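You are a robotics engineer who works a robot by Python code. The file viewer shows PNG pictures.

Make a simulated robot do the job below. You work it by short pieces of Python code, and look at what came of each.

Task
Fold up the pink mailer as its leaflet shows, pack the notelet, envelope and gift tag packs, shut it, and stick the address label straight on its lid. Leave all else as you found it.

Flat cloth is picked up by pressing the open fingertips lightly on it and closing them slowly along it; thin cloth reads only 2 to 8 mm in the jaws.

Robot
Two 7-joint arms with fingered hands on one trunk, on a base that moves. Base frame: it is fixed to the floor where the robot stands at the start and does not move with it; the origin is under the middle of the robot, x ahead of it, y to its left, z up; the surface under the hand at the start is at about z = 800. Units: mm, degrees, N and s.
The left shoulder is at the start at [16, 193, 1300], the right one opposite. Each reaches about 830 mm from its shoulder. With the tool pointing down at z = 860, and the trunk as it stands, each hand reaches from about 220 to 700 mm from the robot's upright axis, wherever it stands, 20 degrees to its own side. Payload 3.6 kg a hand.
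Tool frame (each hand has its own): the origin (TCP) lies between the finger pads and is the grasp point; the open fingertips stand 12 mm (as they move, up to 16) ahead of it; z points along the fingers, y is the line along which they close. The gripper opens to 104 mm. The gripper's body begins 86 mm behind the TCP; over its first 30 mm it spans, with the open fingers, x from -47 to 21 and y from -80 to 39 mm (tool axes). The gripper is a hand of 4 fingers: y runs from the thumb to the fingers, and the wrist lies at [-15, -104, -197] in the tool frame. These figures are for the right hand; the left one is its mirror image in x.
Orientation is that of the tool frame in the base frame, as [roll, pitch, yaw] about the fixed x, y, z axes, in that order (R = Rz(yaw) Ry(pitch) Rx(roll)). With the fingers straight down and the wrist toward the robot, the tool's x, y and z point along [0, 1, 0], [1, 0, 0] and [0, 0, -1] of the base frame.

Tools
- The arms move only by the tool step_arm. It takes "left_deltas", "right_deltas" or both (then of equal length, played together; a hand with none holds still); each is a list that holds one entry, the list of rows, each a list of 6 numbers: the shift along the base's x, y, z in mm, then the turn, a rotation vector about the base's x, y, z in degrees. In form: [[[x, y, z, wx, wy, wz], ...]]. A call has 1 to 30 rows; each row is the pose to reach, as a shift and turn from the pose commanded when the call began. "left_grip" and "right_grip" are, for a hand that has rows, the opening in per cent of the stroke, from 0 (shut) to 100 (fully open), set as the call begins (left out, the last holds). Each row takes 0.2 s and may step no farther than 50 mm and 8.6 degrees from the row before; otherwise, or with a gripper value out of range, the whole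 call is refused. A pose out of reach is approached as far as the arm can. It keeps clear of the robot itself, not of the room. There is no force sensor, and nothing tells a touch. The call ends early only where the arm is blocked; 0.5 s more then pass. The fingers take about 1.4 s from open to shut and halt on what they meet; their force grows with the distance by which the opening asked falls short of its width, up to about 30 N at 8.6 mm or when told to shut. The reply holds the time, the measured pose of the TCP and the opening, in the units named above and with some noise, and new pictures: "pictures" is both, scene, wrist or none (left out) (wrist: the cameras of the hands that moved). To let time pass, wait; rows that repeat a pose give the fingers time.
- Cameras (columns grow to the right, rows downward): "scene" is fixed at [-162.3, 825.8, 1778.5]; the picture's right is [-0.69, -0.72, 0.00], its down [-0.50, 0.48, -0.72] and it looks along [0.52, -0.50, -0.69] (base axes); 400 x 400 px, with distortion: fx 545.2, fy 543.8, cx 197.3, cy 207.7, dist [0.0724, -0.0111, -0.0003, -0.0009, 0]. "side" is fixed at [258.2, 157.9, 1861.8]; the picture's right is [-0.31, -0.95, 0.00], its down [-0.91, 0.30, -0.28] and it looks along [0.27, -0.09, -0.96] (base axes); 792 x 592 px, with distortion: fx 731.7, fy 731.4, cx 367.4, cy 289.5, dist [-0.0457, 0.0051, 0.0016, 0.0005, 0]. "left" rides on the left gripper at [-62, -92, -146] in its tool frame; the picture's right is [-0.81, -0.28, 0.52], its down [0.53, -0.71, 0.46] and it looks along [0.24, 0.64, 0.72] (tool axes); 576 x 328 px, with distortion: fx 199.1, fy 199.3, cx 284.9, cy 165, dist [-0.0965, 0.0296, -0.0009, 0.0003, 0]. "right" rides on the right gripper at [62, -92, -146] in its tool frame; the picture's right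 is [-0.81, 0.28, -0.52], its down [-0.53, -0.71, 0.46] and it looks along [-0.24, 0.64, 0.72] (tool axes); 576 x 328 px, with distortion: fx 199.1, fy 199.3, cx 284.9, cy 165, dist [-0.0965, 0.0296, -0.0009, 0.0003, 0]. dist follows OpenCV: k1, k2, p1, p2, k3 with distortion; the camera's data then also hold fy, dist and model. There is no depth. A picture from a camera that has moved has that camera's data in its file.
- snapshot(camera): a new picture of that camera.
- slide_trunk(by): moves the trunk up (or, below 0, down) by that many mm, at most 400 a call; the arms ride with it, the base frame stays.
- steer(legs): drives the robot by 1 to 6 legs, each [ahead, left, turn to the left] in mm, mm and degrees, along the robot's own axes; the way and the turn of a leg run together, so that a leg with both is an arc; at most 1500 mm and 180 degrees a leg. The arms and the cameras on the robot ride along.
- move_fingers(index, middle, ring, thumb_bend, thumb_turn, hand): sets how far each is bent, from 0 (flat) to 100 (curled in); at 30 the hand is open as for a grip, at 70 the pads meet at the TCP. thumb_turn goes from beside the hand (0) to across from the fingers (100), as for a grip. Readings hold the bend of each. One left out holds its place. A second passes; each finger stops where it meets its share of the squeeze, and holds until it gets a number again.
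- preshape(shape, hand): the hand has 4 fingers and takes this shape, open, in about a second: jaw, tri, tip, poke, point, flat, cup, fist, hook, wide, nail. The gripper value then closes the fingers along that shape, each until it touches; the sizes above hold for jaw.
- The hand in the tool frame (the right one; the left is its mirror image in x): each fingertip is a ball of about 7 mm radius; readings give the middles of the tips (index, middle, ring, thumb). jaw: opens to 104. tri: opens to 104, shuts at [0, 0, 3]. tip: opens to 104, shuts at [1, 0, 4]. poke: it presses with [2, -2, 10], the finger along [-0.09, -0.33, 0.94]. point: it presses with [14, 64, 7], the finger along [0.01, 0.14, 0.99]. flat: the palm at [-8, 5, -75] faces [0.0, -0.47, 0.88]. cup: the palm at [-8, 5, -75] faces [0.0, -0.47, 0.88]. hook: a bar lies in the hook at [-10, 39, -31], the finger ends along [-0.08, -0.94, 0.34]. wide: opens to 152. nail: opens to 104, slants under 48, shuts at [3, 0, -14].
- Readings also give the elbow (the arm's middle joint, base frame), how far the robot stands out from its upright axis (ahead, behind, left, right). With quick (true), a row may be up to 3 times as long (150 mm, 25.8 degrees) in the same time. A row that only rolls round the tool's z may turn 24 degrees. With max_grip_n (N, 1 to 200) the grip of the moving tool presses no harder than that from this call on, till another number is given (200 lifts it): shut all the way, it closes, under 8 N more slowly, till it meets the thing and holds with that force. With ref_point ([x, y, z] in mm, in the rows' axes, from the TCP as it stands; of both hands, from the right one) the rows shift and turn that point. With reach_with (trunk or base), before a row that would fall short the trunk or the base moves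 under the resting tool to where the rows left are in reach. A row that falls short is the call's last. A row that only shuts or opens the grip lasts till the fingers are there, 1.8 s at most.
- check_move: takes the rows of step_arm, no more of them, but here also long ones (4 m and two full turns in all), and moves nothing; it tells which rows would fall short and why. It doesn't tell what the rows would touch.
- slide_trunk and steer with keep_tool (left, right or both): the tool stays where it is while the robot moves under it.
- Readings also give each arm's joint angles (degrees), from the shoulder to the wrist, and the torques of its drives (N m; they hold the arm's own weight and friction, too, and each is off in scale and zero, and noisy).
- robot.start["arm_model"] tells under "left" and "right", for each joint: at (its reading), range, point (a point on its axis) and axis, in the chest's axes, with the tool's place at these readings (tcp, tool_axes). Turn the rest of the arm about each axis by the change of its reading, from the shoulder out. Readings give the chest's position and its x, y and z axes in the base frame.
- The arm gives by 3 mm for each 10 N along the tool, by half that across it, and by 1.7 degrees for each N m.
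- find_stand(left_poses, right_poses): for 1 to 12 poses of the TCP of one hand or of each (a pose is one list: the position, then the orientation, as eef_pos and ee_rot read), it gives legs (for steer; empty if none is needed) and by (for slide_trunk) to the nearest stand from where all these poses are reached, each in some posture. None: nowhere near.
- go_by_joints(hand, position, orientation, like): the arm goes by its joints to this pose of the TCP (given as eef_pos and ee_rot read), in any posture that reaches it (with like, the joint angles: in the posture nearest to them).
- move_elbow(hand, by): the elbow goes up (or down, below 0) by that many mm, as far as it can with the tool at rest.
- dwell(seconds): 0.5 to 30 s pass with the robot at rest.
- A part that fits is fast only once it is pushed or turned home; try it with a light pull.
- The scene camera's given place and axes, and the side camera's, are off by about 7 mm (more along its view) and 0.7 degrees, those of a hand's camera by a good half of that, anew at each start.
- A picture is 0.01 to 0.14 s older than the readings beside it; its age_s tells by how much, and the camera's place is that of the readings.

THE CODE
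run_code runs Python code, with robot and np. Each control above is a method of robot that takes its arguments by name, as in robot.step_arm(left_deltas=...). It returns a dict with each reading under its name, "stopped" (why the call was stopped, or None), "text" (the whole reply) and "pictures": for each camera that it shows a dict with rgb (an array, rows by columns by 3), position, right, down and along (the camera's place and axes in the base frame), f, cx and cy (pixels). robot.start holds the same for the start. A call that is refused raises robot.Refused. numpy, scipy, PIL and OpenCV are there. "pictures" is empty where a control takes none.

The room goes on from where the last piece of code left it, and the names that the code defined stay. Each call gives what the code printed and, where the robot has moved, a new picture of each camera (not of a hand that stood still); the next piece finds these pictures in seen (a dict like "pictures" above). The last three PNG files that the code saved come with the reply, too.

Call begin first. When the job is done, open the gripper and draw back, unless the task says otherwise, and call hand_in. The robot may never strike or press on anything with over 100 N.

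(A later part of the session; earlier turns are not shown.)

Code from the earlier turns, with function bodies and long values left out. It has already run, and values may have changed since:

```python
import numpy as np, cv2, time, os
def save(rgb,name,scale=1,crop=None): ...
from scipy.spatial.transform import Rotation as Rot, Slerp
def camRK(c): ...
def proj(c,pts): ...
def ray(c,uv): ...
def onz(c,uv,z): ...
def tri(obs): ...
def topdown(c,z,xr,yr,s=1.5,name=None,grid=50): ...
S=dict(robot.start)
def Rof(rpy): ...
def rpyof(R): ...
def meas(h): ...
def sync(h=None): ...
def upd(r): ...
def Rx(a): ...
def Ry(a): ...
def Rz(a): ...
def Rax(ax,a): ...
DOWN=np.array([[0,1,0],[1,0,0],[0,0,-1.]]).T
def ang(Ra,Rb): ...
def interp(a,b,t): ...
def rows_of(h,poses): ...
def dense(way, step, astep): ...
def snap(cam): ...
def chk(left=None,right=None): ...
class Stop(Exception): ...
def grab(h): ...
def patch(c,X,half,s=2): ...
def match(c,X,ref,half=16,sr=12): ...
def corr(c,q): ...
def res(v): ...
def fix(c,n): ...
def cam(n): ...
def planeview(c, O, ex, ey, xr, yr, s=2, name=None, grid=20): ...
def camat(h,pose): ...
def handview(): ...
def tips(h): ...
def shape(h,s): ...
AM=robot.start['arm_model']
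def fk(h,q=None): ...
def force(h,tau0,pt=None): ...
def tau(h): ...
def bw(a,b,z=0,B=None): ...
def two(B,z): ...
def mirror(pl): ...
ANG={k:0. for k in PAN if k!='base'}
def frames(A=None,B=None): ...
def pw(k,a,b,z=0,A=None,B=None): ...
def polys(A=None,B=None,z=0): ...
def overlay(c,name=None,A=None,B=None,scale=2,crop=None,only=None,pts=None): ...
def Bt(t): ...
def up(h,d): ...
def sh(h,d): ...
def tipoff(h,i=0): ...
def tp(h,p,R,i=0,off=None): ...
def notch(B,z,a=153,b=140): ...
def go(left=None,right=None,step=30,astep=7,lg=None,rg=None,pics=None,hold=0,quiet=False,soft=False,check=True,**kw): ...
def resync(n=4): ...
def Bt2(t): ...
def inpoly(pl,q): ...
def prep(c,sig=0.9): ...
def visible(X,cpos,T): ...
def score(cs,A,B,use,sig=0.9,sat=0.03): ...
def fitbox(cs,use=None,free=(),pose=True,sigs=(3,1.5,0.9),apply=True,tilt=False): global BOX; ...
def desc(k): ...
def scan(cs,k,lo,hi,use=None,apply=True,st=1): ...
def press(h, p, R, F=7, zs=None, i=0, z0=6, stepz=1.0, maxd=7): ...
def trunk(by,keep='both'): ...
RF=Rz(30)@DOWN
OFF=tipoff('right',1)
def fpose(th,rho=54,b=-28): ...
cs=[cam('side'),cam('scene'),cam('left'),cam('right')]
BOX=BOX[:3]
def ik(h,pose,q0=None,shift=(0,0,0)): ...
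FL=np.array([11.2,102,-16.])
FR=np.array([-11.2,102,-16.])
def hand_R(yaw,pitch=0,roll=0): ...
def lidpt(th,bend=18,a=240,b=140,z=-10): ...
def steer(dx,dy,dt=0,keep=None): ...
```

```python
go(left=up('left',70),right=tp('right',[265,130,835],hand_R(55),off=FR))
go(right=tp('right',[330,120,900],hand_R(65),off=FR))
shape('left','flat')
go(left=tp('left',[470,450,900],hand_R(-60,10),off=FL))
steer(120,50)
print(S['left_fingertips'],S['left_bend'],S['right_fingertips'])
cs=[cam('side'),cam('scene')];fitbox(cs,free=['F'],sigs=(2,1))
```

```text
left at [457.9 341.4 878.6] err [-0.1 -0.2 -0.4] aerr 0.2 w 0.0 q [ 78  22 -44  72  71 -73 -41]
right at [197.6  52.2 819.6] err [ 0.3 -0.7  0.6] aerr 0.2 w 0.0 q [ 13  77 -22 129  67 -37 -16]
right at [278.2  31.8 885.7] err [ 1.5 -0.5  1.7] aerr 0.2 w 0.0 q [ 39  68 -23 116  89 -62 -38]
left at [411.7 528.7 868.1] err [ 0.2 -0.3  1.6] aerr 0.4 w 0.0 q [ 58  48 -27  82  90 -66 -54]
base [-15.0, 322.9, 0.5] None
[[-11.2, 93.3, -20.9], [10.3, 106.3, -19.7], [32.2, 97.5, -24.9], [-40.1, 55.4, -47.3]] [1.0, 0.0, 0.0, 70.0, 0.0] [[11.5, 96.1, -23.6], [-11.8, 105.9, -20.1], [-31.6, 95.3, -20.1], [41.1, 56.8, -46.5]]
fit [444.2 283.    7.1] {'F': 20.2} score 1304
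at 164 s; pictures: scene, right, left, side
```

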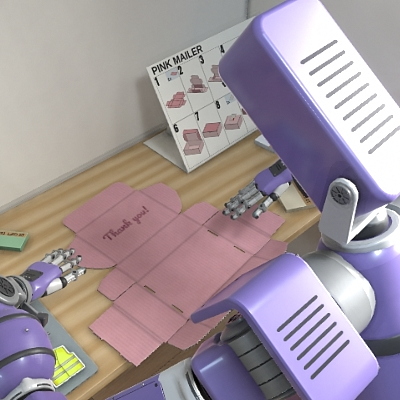

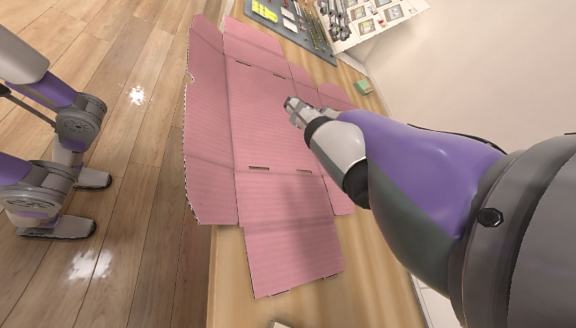

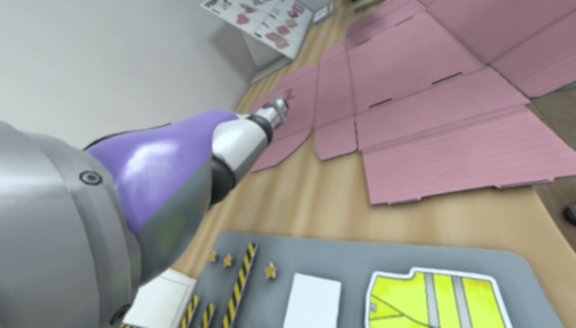

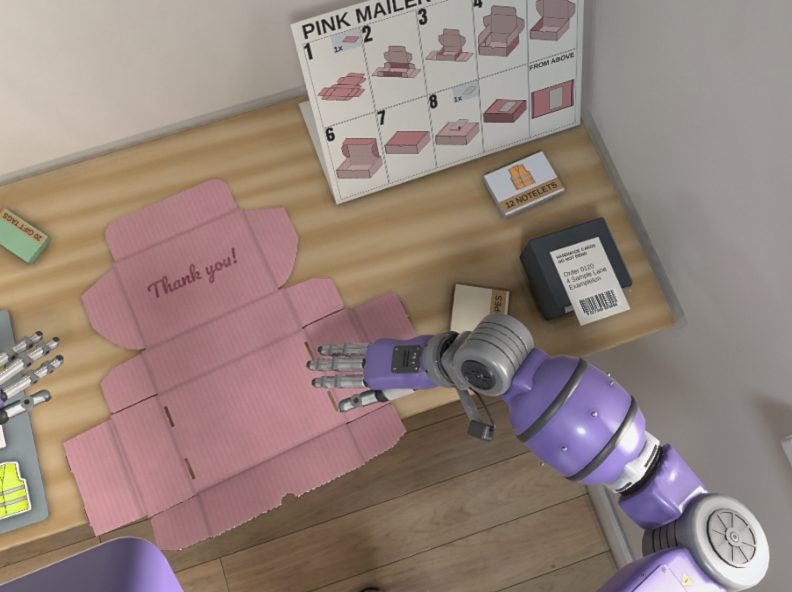

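```python
FR=tipoff('right',1);FL=tipoff('left',1)
RW=hand_R(80,0)
RLf=hand_R(-62,12)
go(left=tp('left',bw(225,215,40),RLf,off=FL),right=tp('right',bw(-125,-15,55),RW,off=FR))
go(right=tp('right',bw(-125,-15,35),RW,off=FR),hold=1);tr=tau('right')
for z in(20,10,0,-8):
    go(right=tp('right',bw(-125,-15,z),RW,off=FR),step=4,quiet=True,hold=1);print(z,force('right',tr).round(1),tips('right')[:3,2].round(1))
cs=[cam('side'),cam('scene'),cam('left'),cam('right')]
overlay(cs[0],'a.png',scale=2.2,crop=(40,130,540,560))
```

```text
left at [585.3 607.1 803.2] err [ 0.5 -0.5  1.3] aerr 0.3 w 0.0 q [ 70  34 -28  45  92 -70 -81]
right at [288.2 150.1 838.7] err [-3.8 -0.3  0.5] aerr 0.3 w 0.0 q [ 26  70 -28 132  79 -54 -39]
right at [288.6 151.9 815.3] err [-3.4  1.5 -2.9] aerr 0.3 w 0.0 q [ 25  68 -30 130  77 -53 -41]
20 [-0.4 -0.9  2.7] [826.  822.6 822.6]
10 [-0.8 -0.1  3.9] [818.5 815.6 815.2]
0 [-0.6 -0.8  3.7] [807.8 796.2 802.9]
-8 [0.  0.9 4.5] [801.8 799.  803.5]
at 173 s; pictures: scene, right, left, side, a.png
```

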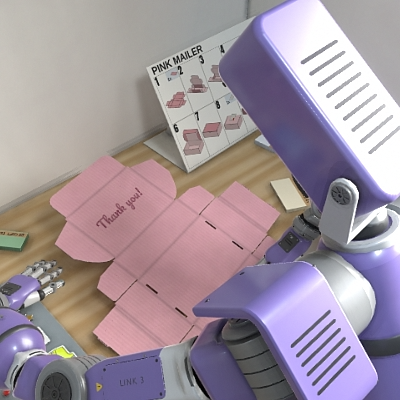

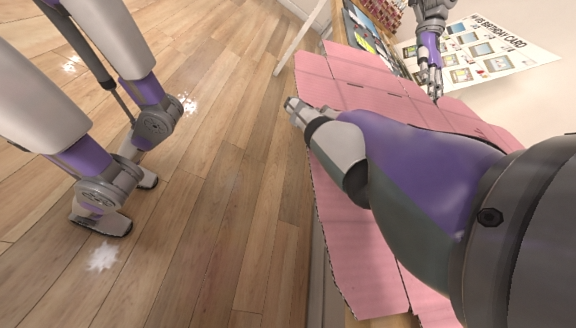

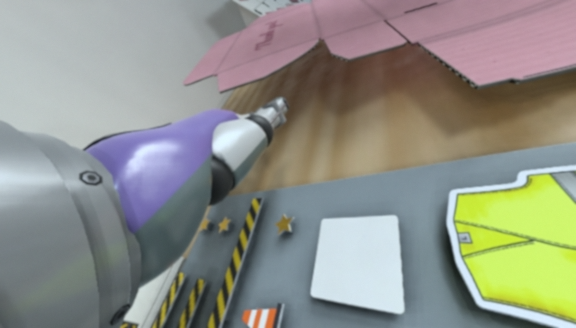

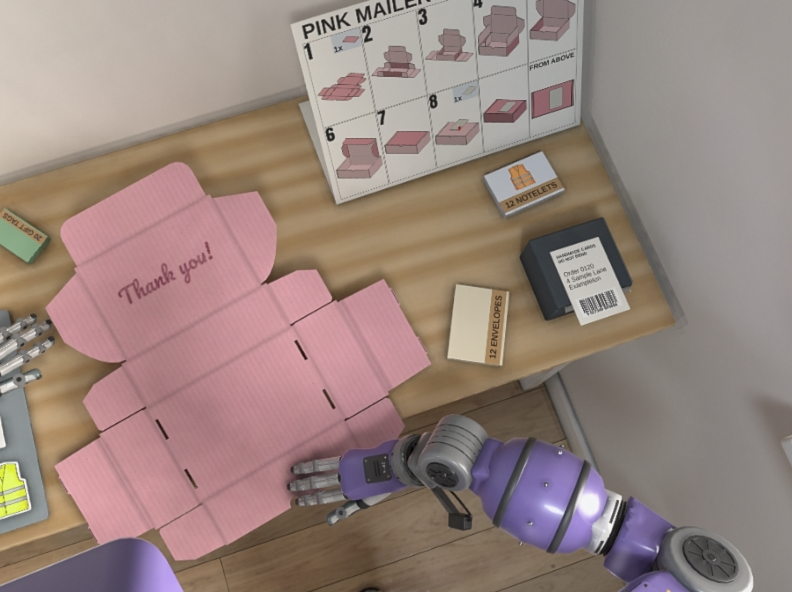

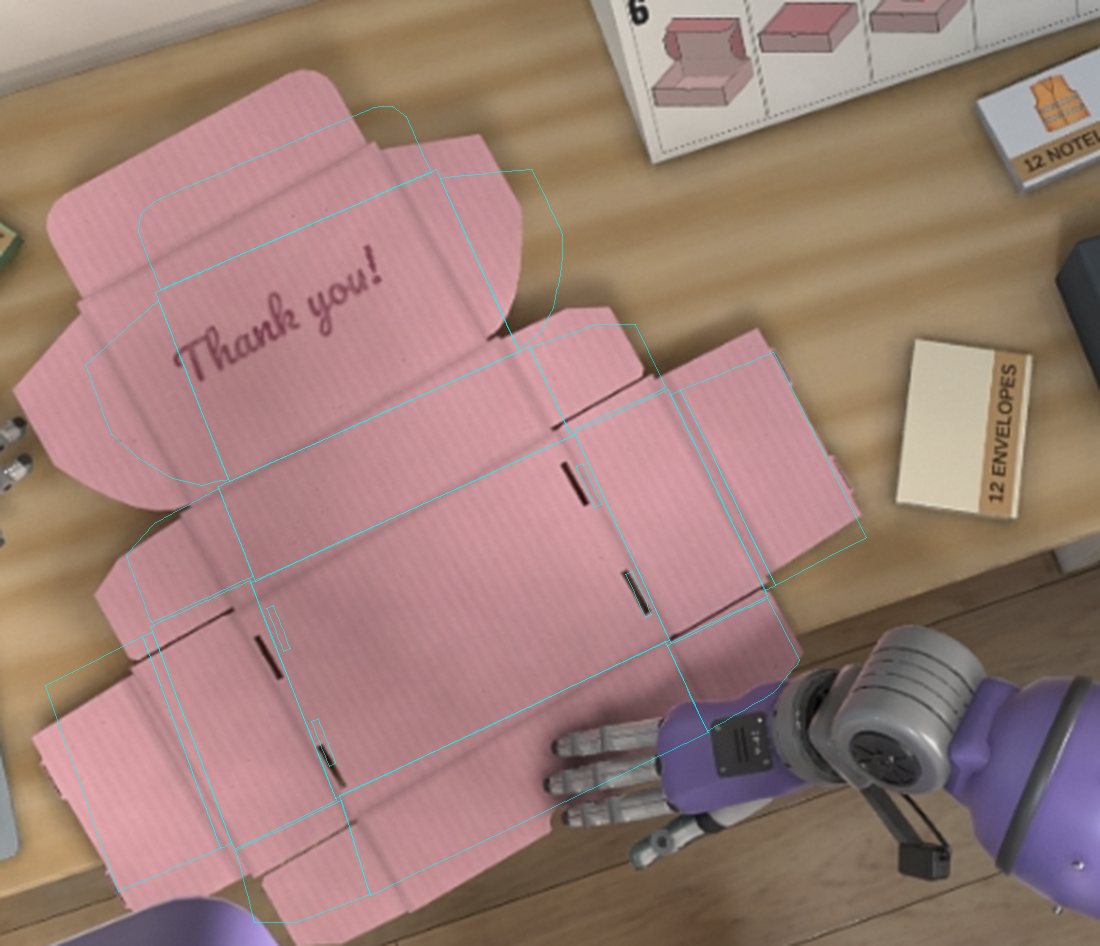

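```python
BOX=[436,285,11.5,20,-15,0];ANG.update(F=2,B=-4,lid=-2)
fitbox(cs[:3],use=['base','B','lid','T','wL','wR','eBL','eBR','oL','oR','iL','iR'],free=['B','lid'],tilt=True,sigs=(4,2,1))
overlay(cs[0],'a.png',scale=2.2,crop=(40,130,540,560));overlay(cs[2],'b.png',scale=2)
print(pw('wL',240,169),pw('wL',240,120),pw('wL',213,169),pw('wL',268,169),tips('left'))
```

```text
fit [434.4 287.5  12.4  24.1 -17.1  -3.2] {'B': -3.2, 'lid': 2.0} score 1385
[626.49305311 502.25645607 883.06601248] [636.23567168 454.30735077 885.70508121] [601.12262069 496.69551172 875.68922071] [652.80313118 508.02336133 890.71601875] [[616.31825932 525.21623822 841.61988378]
 [641.3796437  523.68589176 844.28541424]
 [656.18294988 542.51729683 847.49949409]
 [570.88968695 549.02761209 861.06913278]]
at 173 s; pictures: a.png, b.png
```

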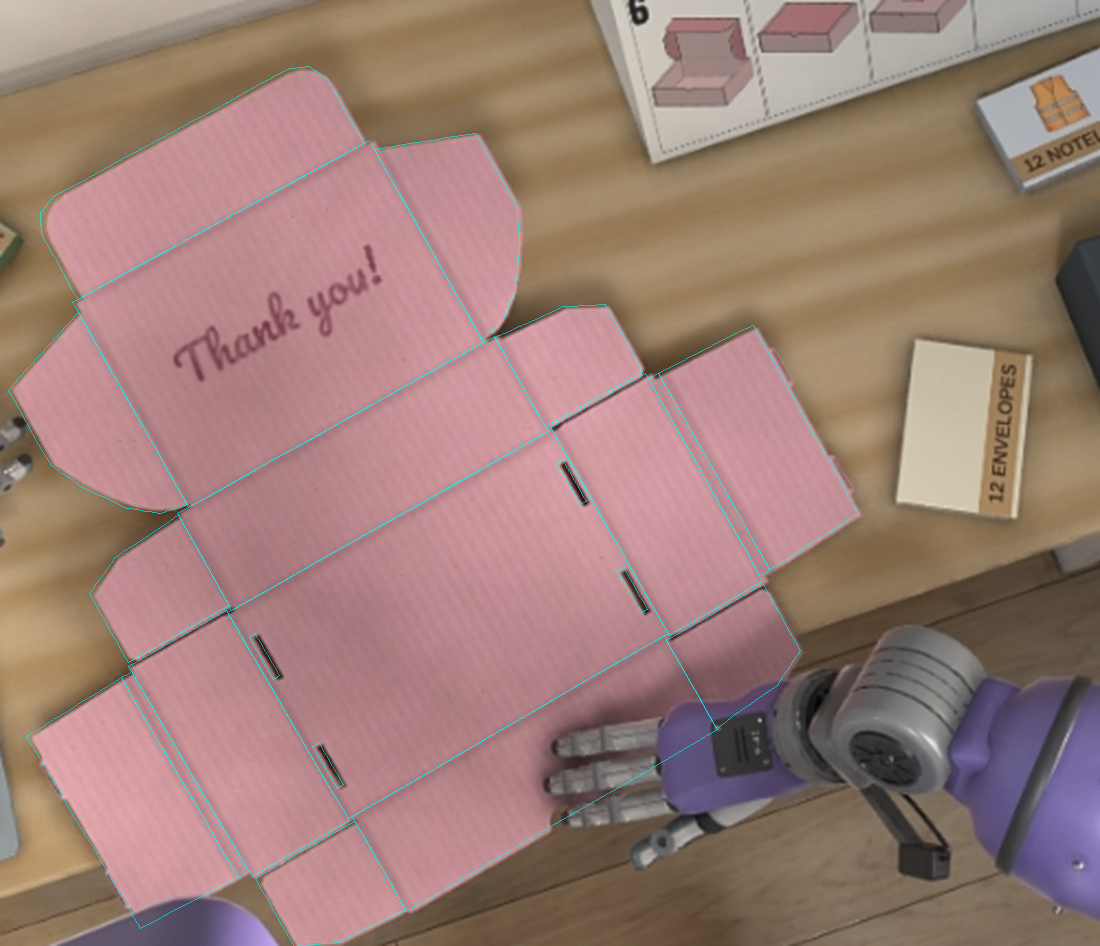

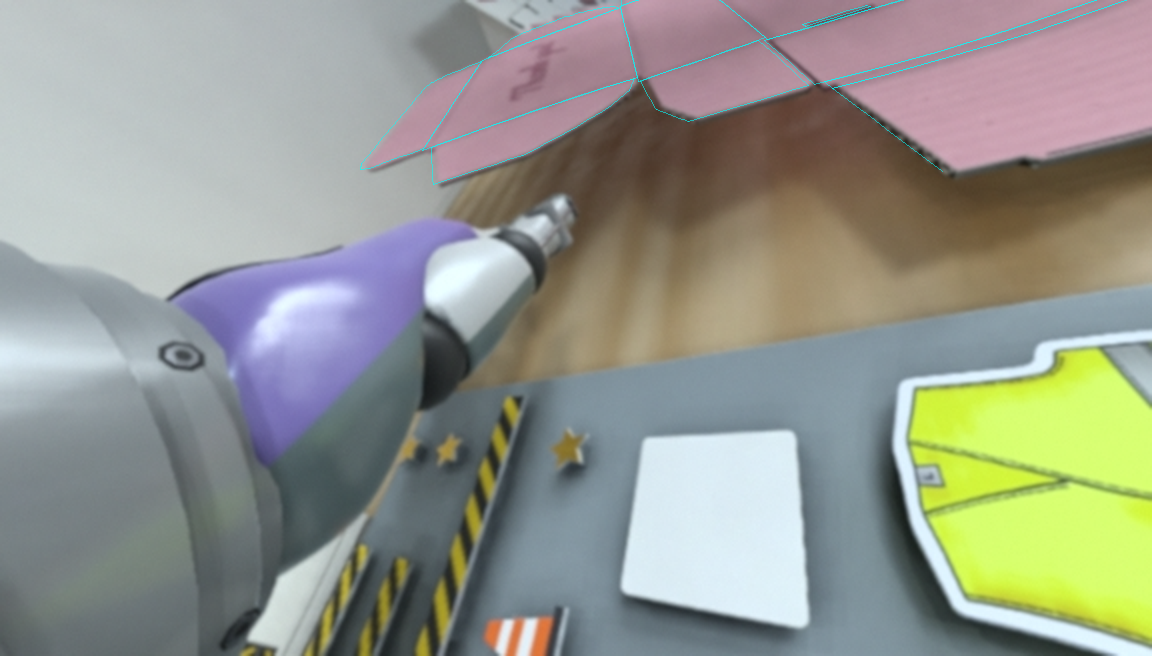

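```python
RLf=hand_R(-70,20)
go(left=tp('left',[640,450,846],RLf,off=FL),step=12)
go(left=up('left',12),step=6)
go(right=tp('right',meas('right')[0]+meas('right')[1]@FR+[0,0,70],RW,off=FR),step=5)
cs=[cam('side'),cam('scene'),cam('left'),cam('right')]
BOX=[434,287,12.4,14,-10,0];ANG.update(B=2,lid=2)
fitbox(cs,use=['base','B','lid','T','wR','eBL','eBR','oL','oR','iL','iR'],free=['B','lid'],tilt=True,sigs=(4,2,1))
overlay(cs[0],'a.png',scale=2.2,crop=(40,130,540,560))
```

```text
left at [598.5 535.4 791.9] err [0.  1.4 0.8] aerr 0.5 w 0.0 q [ 75  24 -27  30  95 -74 -95]
left at [599.1 534.4 804.4] err [0.6 0.4 1.3] aerr 0.5 w 0.0 q [ 74  26 -27  36  95 -74 -91]
right at [288.  152.1 847.4] err [-0.6  0.2  0.3] aerr 0.3 w 0.0 q [ 26  71 -28 134  79 -54 -38]
fit [430.1 289.6  13.6  28.9 -14.7   0.9] {'B': -4.7, 'lid': 4.7} score 1621
at 179 s; pictures: scene, right, left, side, a.png
```

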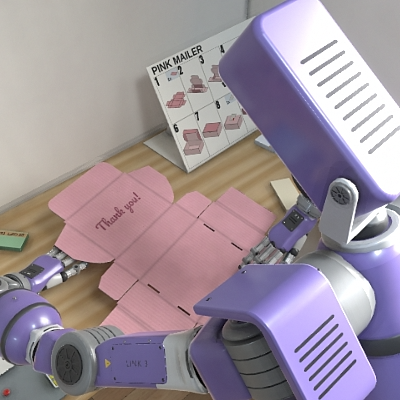

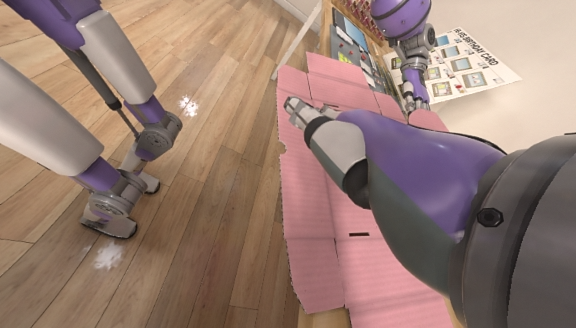

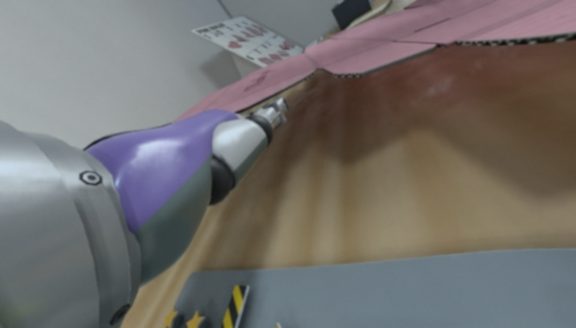

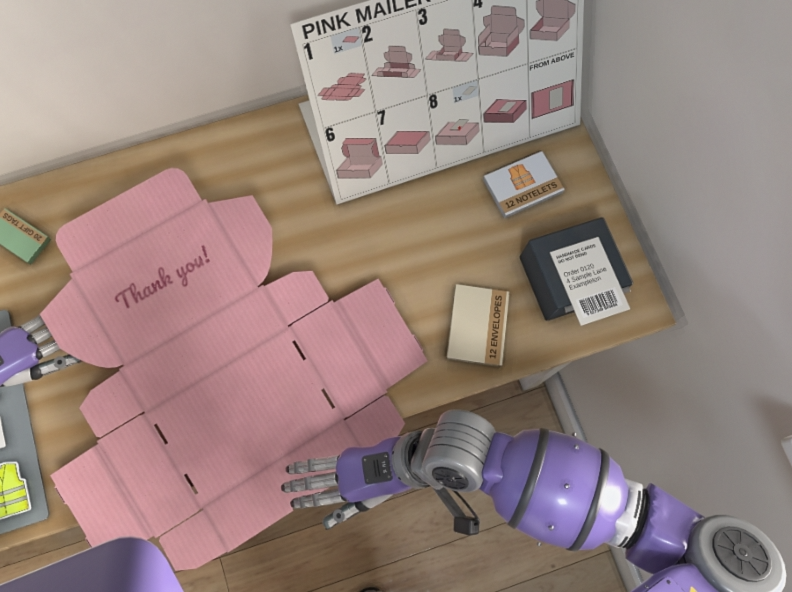

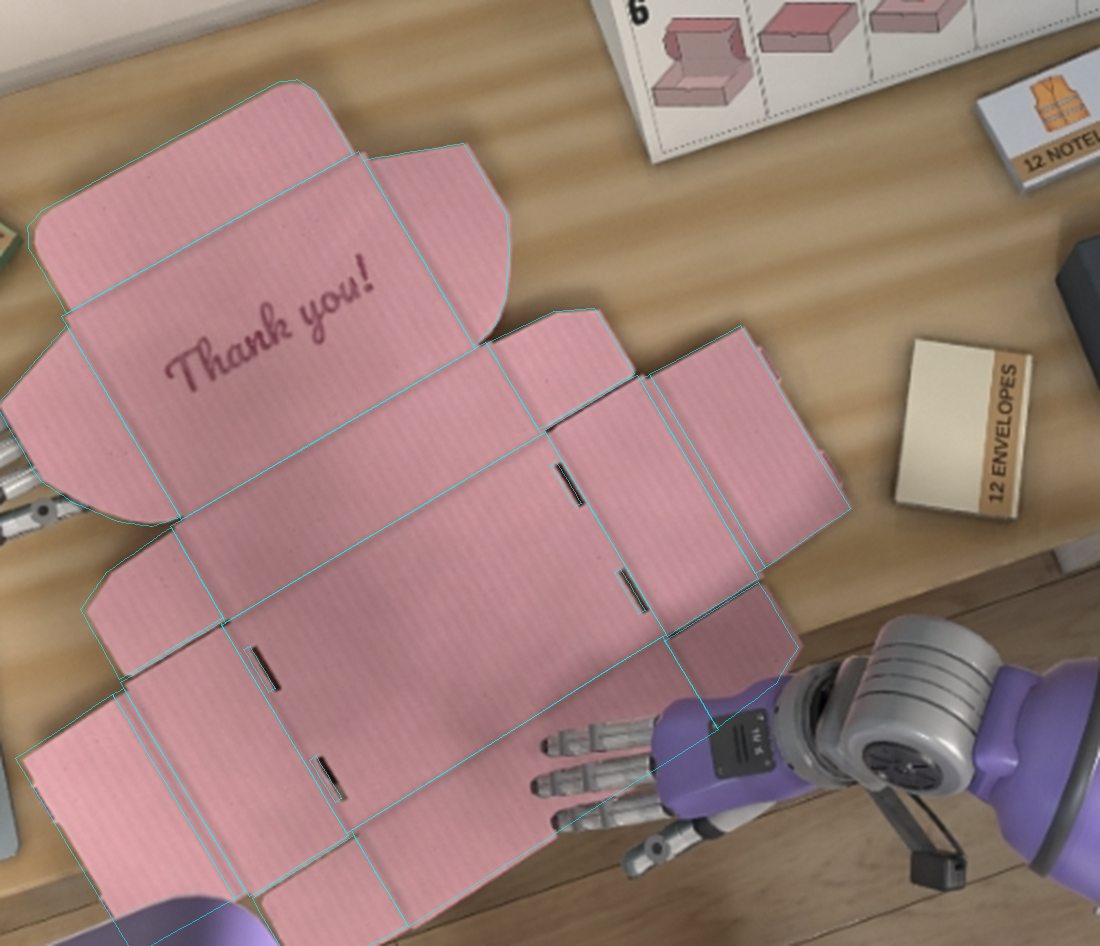

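```python
B3=BOX[:3];RP=hand_R(50,-8)
pp=bw(15,35,0,B3)
go(right=tp('right',[320,250,890],hand_R(70),off=FR))
go(right=tp('right',pp+[0,0,70],RP,off=FR),hold=1);tr=tau('right')
for z in(45,30,18,10,5,1):
    go(right=tp('right',pp+[0,0,z],RP,off=FR),step=4,quiet=True,hold=1);print(z,force('right',tr).round(1),tips('right')[:3,2].round(1))
cs=[cam('side'),cam('scene'),cam('left'),cam('right')]
BOX=B3;ANG.update(B=22,lid=8)
fitbox(cs,use=['base','B','lid','T','wR','eBL','eBR','oL','oR','iL','iR'],free=['B','lid'],sigs=(4,2,1))
overlay(cs[0],'a.png',scale=2.2,crop=(0,130,500,560))
```

```text
right at [272.4 156.2 870.2] err [-0.3  1.7  0.3] aerr 0.1 w 0.0 q [ 19  78 -23 142  70 -47 -18]
right at [356.3 253.3 869.6] err [-1.9  1.   1.5] aerr 0.3 w 0.0 q [ 49  38 -41 132  44 -88  11]
45 [ 0.7  0.6 -0.4] [854.2 848.4 853.7]
30 [ 0.3 -0.   0.5] [839.3 833.3 838.8]
18 [1.9 0.6 3.2] [828.8 824.2 828.4]
10 [3.8 1.3 3.8] [823.3 818.9 823. ]
5 [3.7 0.9 7. ] [820.  814.9 819.7]
1 [3.1 1.1 8.6] [817.  812.7 816.7]
fit [435.6 288.1  14.3] {'B': 29.2, 'lid': -6.0} score 1354
at 190 s; pictures: scene, right, side, a.png
```

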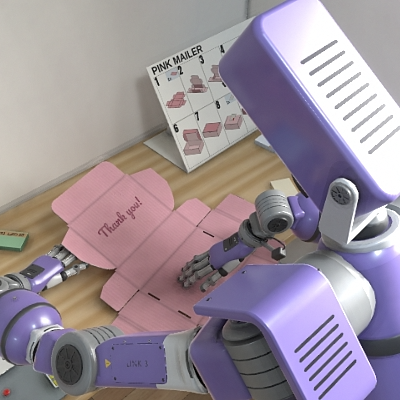

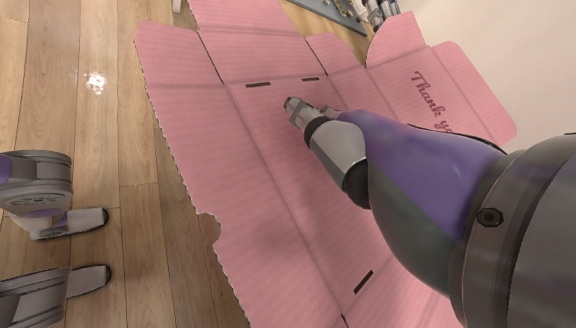

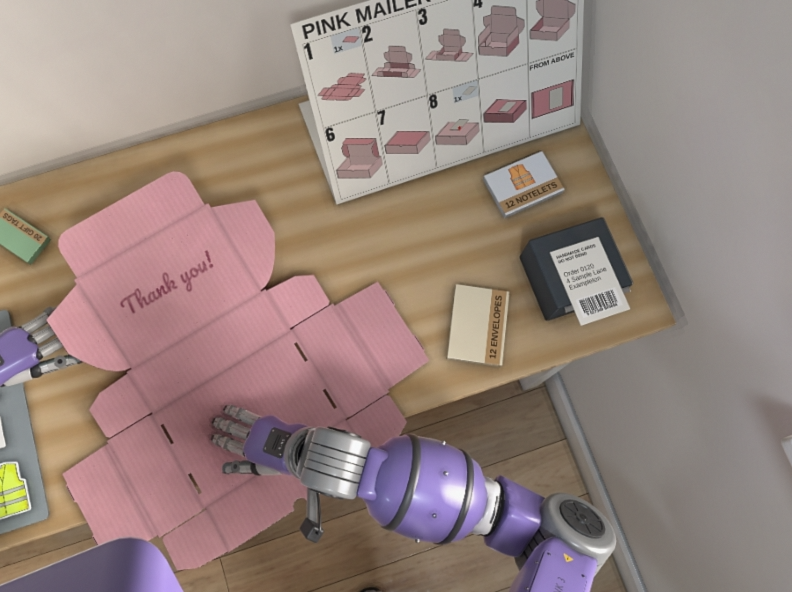

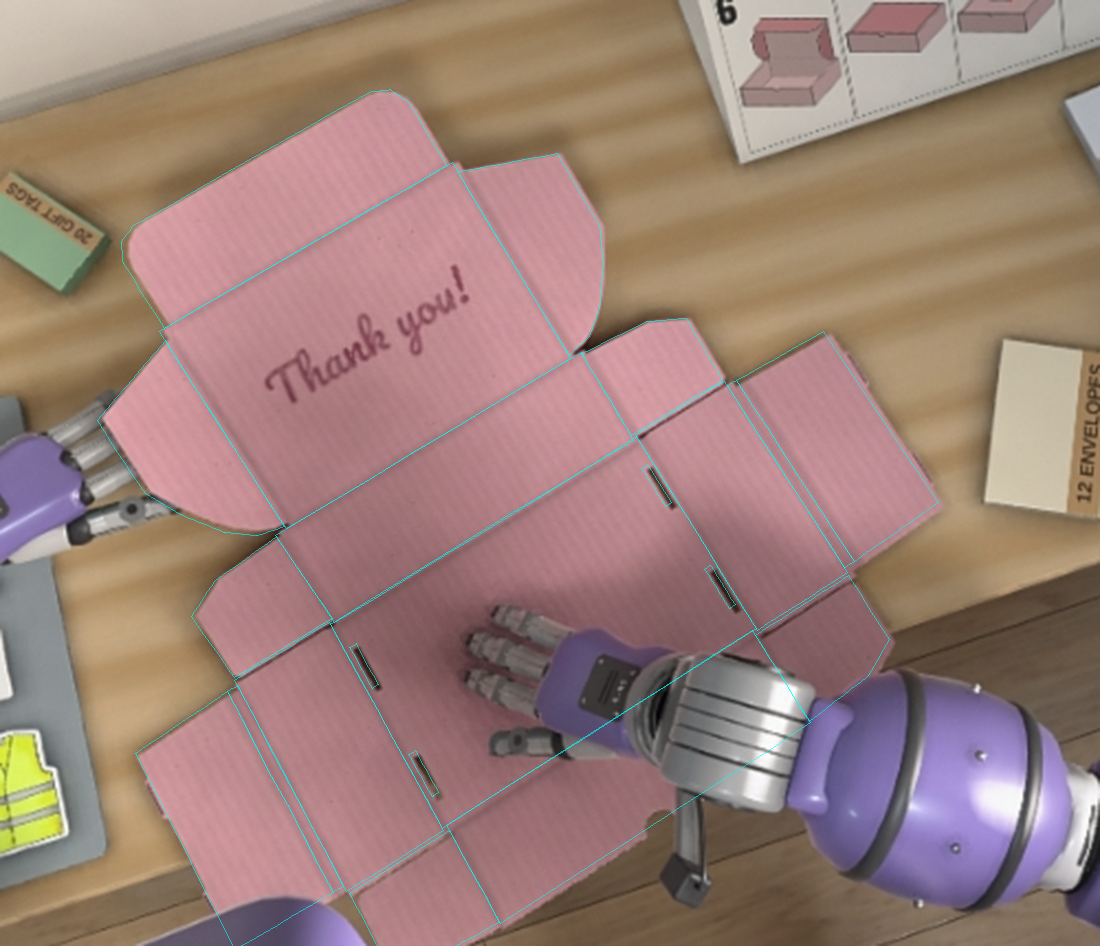

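```python
def tobox(X,k='base',A=None,B=None):
    R,t=frames(A,B)[k];return (np.array(X)-t)@R
go(right=tp('right',pp+[0,0,-3],RP,off=FR),step=4,quiet=True,hold=1);print(force('right',tr).round(1),tips('right')[:3,2].round(1))
print(tobox(tips('left')).round())
REF=(tipoff('left',0)+tipoff('left',3))/2
RA=hand_R(-76,20)
def bpose(phi,s=160,b=128): return tp('left',bw(76.5+s*np.cos(np.radians(phi)),b,s*np.sin(np.radians(phi))),RA,off=REF)
p0=tobox(meas('left')[0]+meas('left')[1]@REF);print(p0,np.degrees(np.arctan2(p0[2],p0[0]-76.5)),np.hypot(p0[2],p0[0]-76.5))
go(left=[bpose(f) for f in range(30,71,10)],step=10)
print(force('right',tr).round(1),tips('right')[:3,2].round(1))
cs=[cam('side'),cam('scene'),cam('right')]
ANG.update(B=70,lid=12)
fitbox(cs,use=['base','oL','oR','iL','iR'],sigs=(2,1));scan(cs,'B',40,110,use=['B','eBL','eBR']);scan(cs,'lid',-10,40,use=['lid','T','wR'])
overlay(cs[2],'a.png',scale=2)
```

```text
[4.1 2.4 7.8] [812.9 808.4 812.6]
[[217. 115.  55.]
 [240. 107.  54.]
 [260. 118.  56.]
 [184. 156.  63.]]
[200.2417102  135.06294631  59.20668422] 25.569711651345663 137.1766827788075
Traceback (most recent call last):
  File "code35", line 10, in <module>
    go(left=[bpose(f) for f in range(30,71,10)],step=10)
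    ~~^^^^^^^^^^^^^^^^^^^^^^^^^^^^^^^^^^^^^^^^^^^^^^^^^^
  File "code18", line 18, in go
    if 'every row is in reach' not in t: raise Stop(t.split('fingertips at')[0])
                                         ^^^^^^^^^^^^^^^^^^^^^^^^^^^^^^^^^^^^^^^
Stop: left hand would fall short: row 3, 4, 5 (row 3: the arm is stretched; short by 8.0 mm and 1.0 degrees; another posture of the arm reaches the last pose; with reach_with the robot looks for a place from which the rows are in reach)
left
at 191 s; pictures: scene, right, side
```

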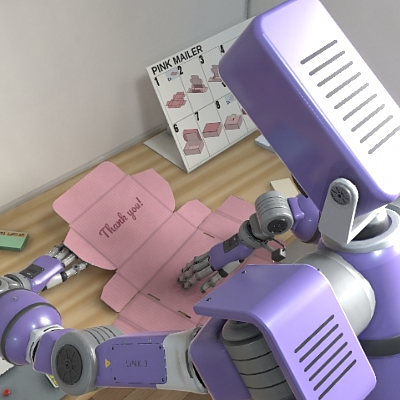

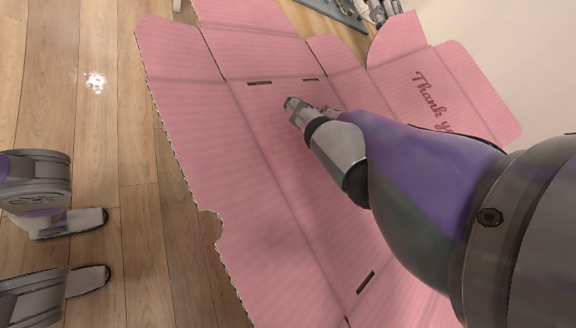

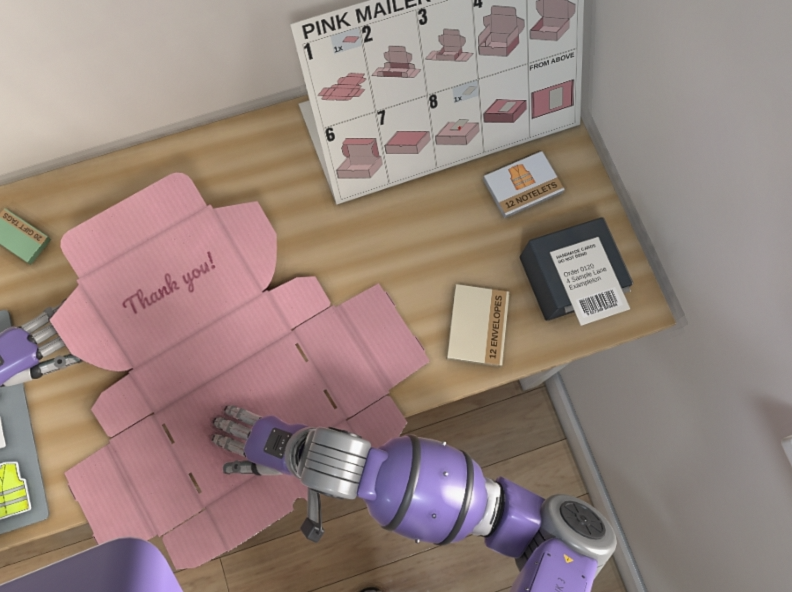

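```python
def bpose(phi,s=142,b=124):
    yaw=np.interp(phi,[30,60],[-70,-76])
    return tp('left',bw(76.5+s*np.cos(np.radians(phi)),b,s*np.sin(np.radians(phi))),hand_R(yaw,20),off=REF)
go(left=[bpose(f) for f in range(30,71,10)],step=10)
print(force('right',tr).round(1),tips('right')[:3,2].round(1))
cs=[cam('side'),cam('scene'),cam('right')]
ANG.update(B=70,lid=12)
fitbox(cs,use=['base','oL','oR','iL','iR'],sigs=(2,1));scan(cs,'B',40,110,use=['B','eBL','eBR']);scan(cs,'lid',-10,40,use=['lid','T','wR'])
overlay(cs[2],'a.png',scale=2)
```

```text
left at [537.7 504.3 880.5] err [1.1 0.5 3.3] aerr 0.5 w 0.0 q [ 63  37 -27  74  98 -75 -70]
[ 4.  -0.4 10. ] [814.1 807.4 813.9]
fit [431.2 283.1  11.5] {} score 608
scan B [(68.0, 248.2), (62.0, 241.7), (109.0, 201.5), (95.0, 128.4)]
scan lid [(0.0, 314.3), (38.0, 164.7), (29.0, 84.6), (25.0, 56.9)]
at 194 s; pictures: scene, left, side, a.png
```

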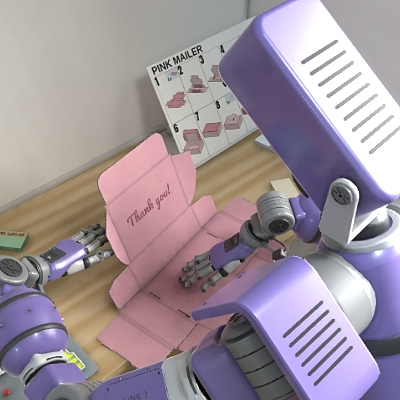

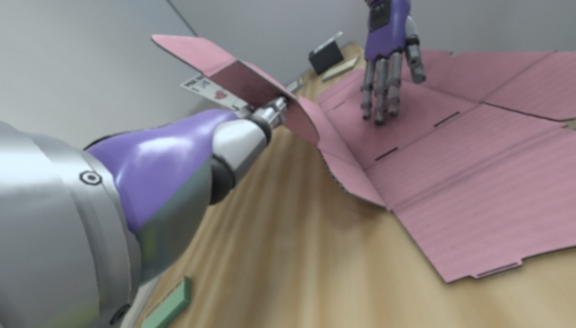

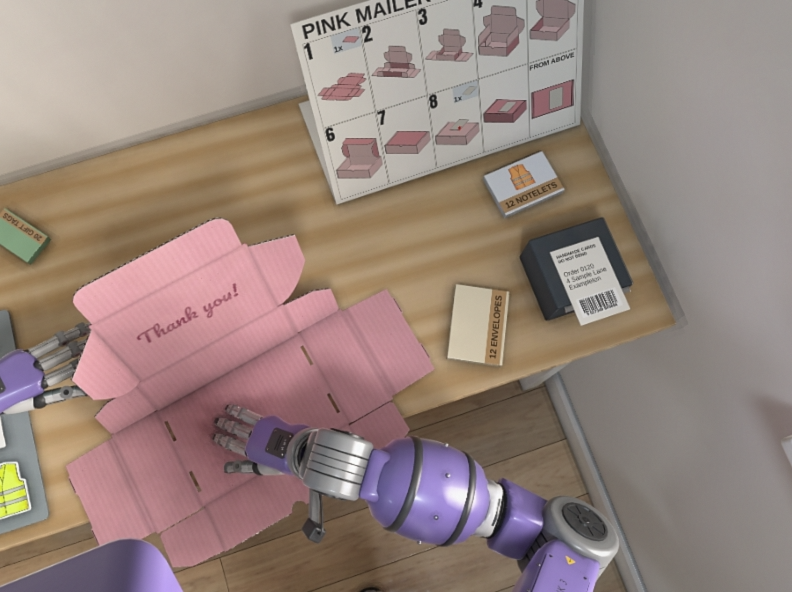

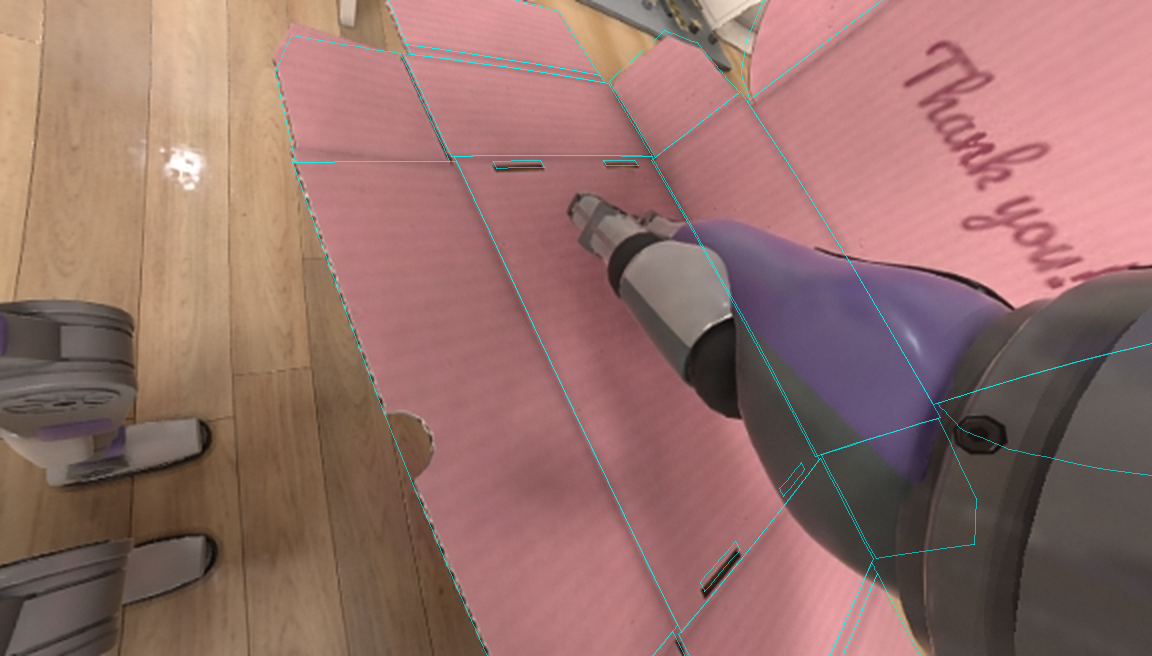

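```python
def allcams(): return [cam('side'),cam('scene'),cam('left'),cam('right')]
cs.append(cam('left'));ANG['wL']=15
fitbox(cs,use=['base','oL','iL','oR','iR','B','eBL','eBR','lid','T','wR','wL'],free=['B','lid','wL'],sigs=(2,1))
go(left=[bpose(f,b=122) for f in range(80,101,10)],step=10)
print(force('right',tr).round(1),tips('right')[:3,2].round(1))
cs=allcams();ANG['B']+=30
fitbox(cs,use=['base','oL','iL','oR','iR','B','eBL','eBR','lid','T','wR','wL'],free=['B','lid','wL'],sigs=(3,1.5,1))
overlay(cs[2],'a.png',scale=2);overlay(cs[0],'b.png',scale=2.2,crop=(0,130,500,560))
```

```text
fit [430.7 282.8  11.6] {'B': 66.1, 'lid': 2.5, 'wL': 15.7} score 1654
left at [466.6 479.7 887. ] err [-0.8  2.3  3.4] aerr 1.3 w 0.0 q [ 49  44 -23  96  98 -68 -60]
[ 4.4 -0.5  8.4] [813.3 807.5 813.1]
fit [428.5 276.9   8.3] {'B': 91.6, 'lid': 8.3, 'wL': 15.1} score 1502
at 197 s; pictures: scene, left, side, a.png, b.png
```

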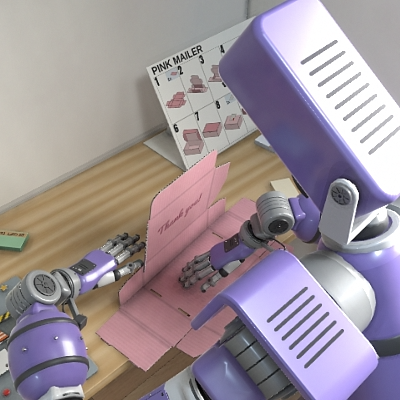

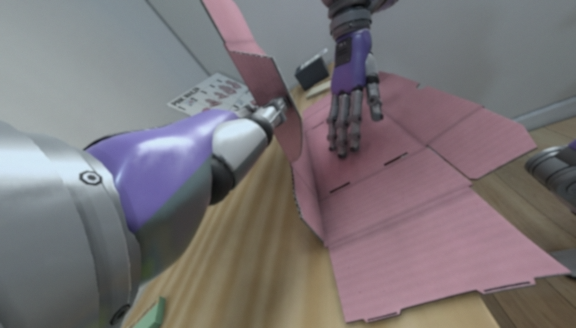

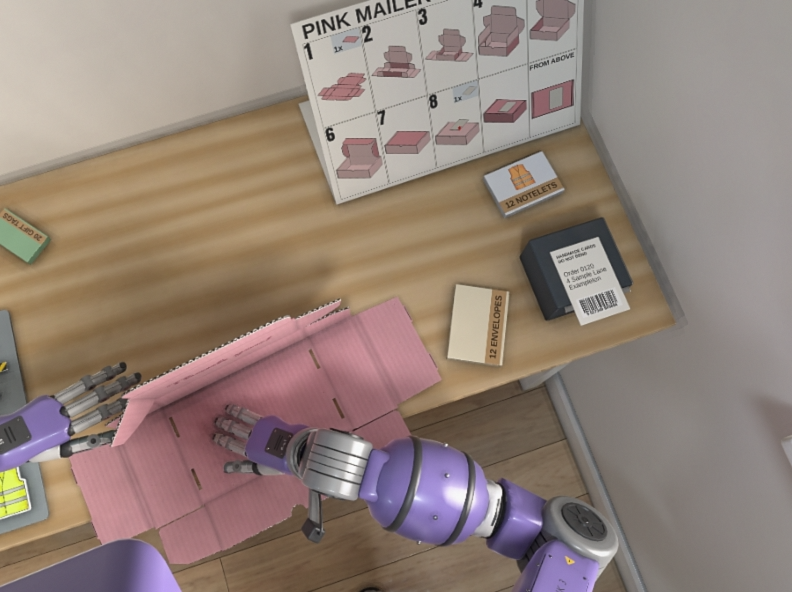

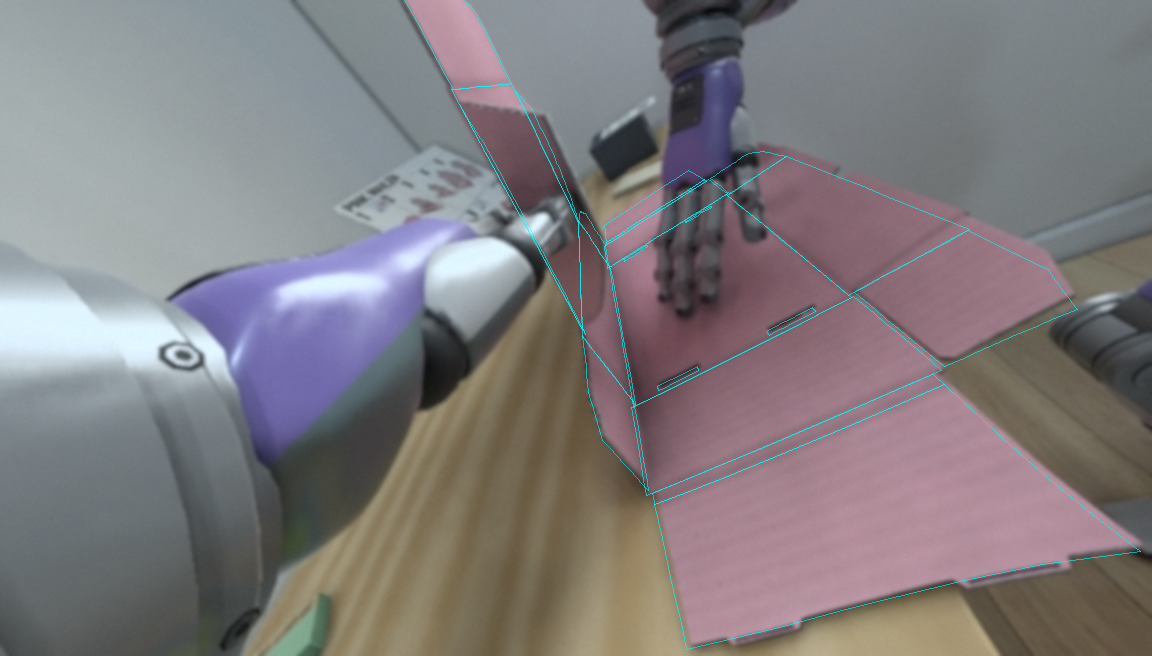

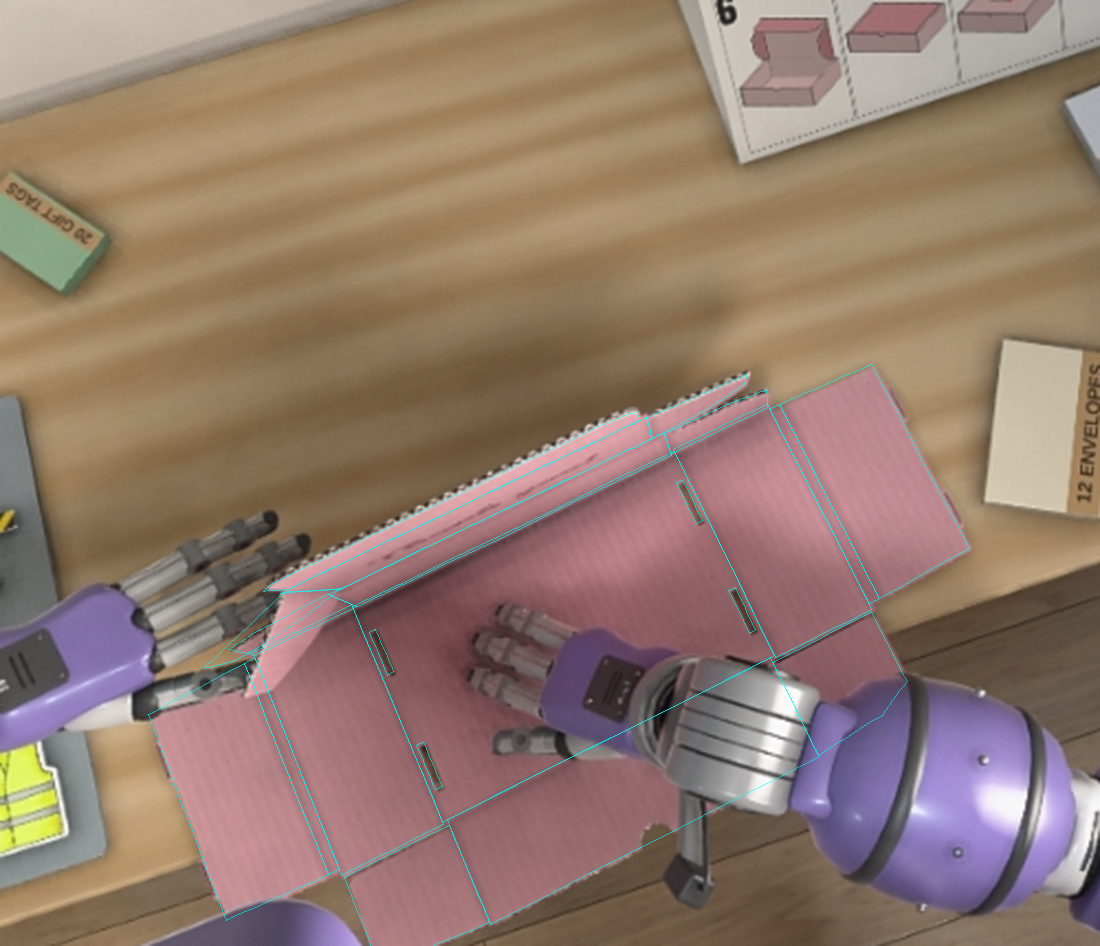

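```python
scan(cs,'wL',0,90);scan(cs,'F',0,50)
print(tobox(tips('left'),'lid').round())
IDX=tipoff('left',0)
def lpose(th,yawrel=-105,a=225,b=92,bend=10):
    return tp('left',pw('lid',a,b,-10,{'B':th,'lid':bend}),hand_R(BOX[2]+yawrel,20),off=IDX)
go(left=[lpose(90,-98,b=100),lpose(92)],step=8)
go(left=[lpose(t) for t in(100,106,112)],step=8)
print(force('right',tr).round(1),tips('right')[:3,2].round(1))
cs=allcams();ANG['B']=110;ANG['lid']=10
fitbox(cs,use=['base','oL','iL','oR','iR','B','eBL','eBR','lid','T','wR'],free=['B','lid'],sigs=(3,1.5,1));scan(cs,'wL',0,90)
overlay(cs[2],'a.png',scale=2);overlay(cs[0],'b.png',scale=2.2,crop=(0,130,500,560))
```

```text
scan wL [(42.0, 136.4), (15.0, 108.2), (1.0, 77.2), (70.0, 69.9)]
scan F [(10.0, 265.2), (50.0, 182.5)]
[[221. 113.  -2.]
 [215. 105. -26.]
 [213. 117. -46.]
 [232. 156.  28.]]
left at [504.8 457.1 896.5] err [ 1.3 -1.   2.1] aerr 0.2 w 0.0 q [ 69  32 -32  71 101 -89 -78]
left at [454.9 451.8 884.5] err [1.  0.9 2.6] aerr 0.4 w 0.0 q [ 59  37 -30  86 101 -84 -73]
[4.  1.2 7.9] [812.5 806.8 812.2]
fit [423.4 267.5   4.3] {'B': 103.5, 'lid': 19.3} score 1358
scan wL [(31.0, 61.6), (0.0, 52.4), (63.0, 28.6), (13.0, 27.8)]
at 201 s; pictures: scene, left, side, a.png, b.png
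```

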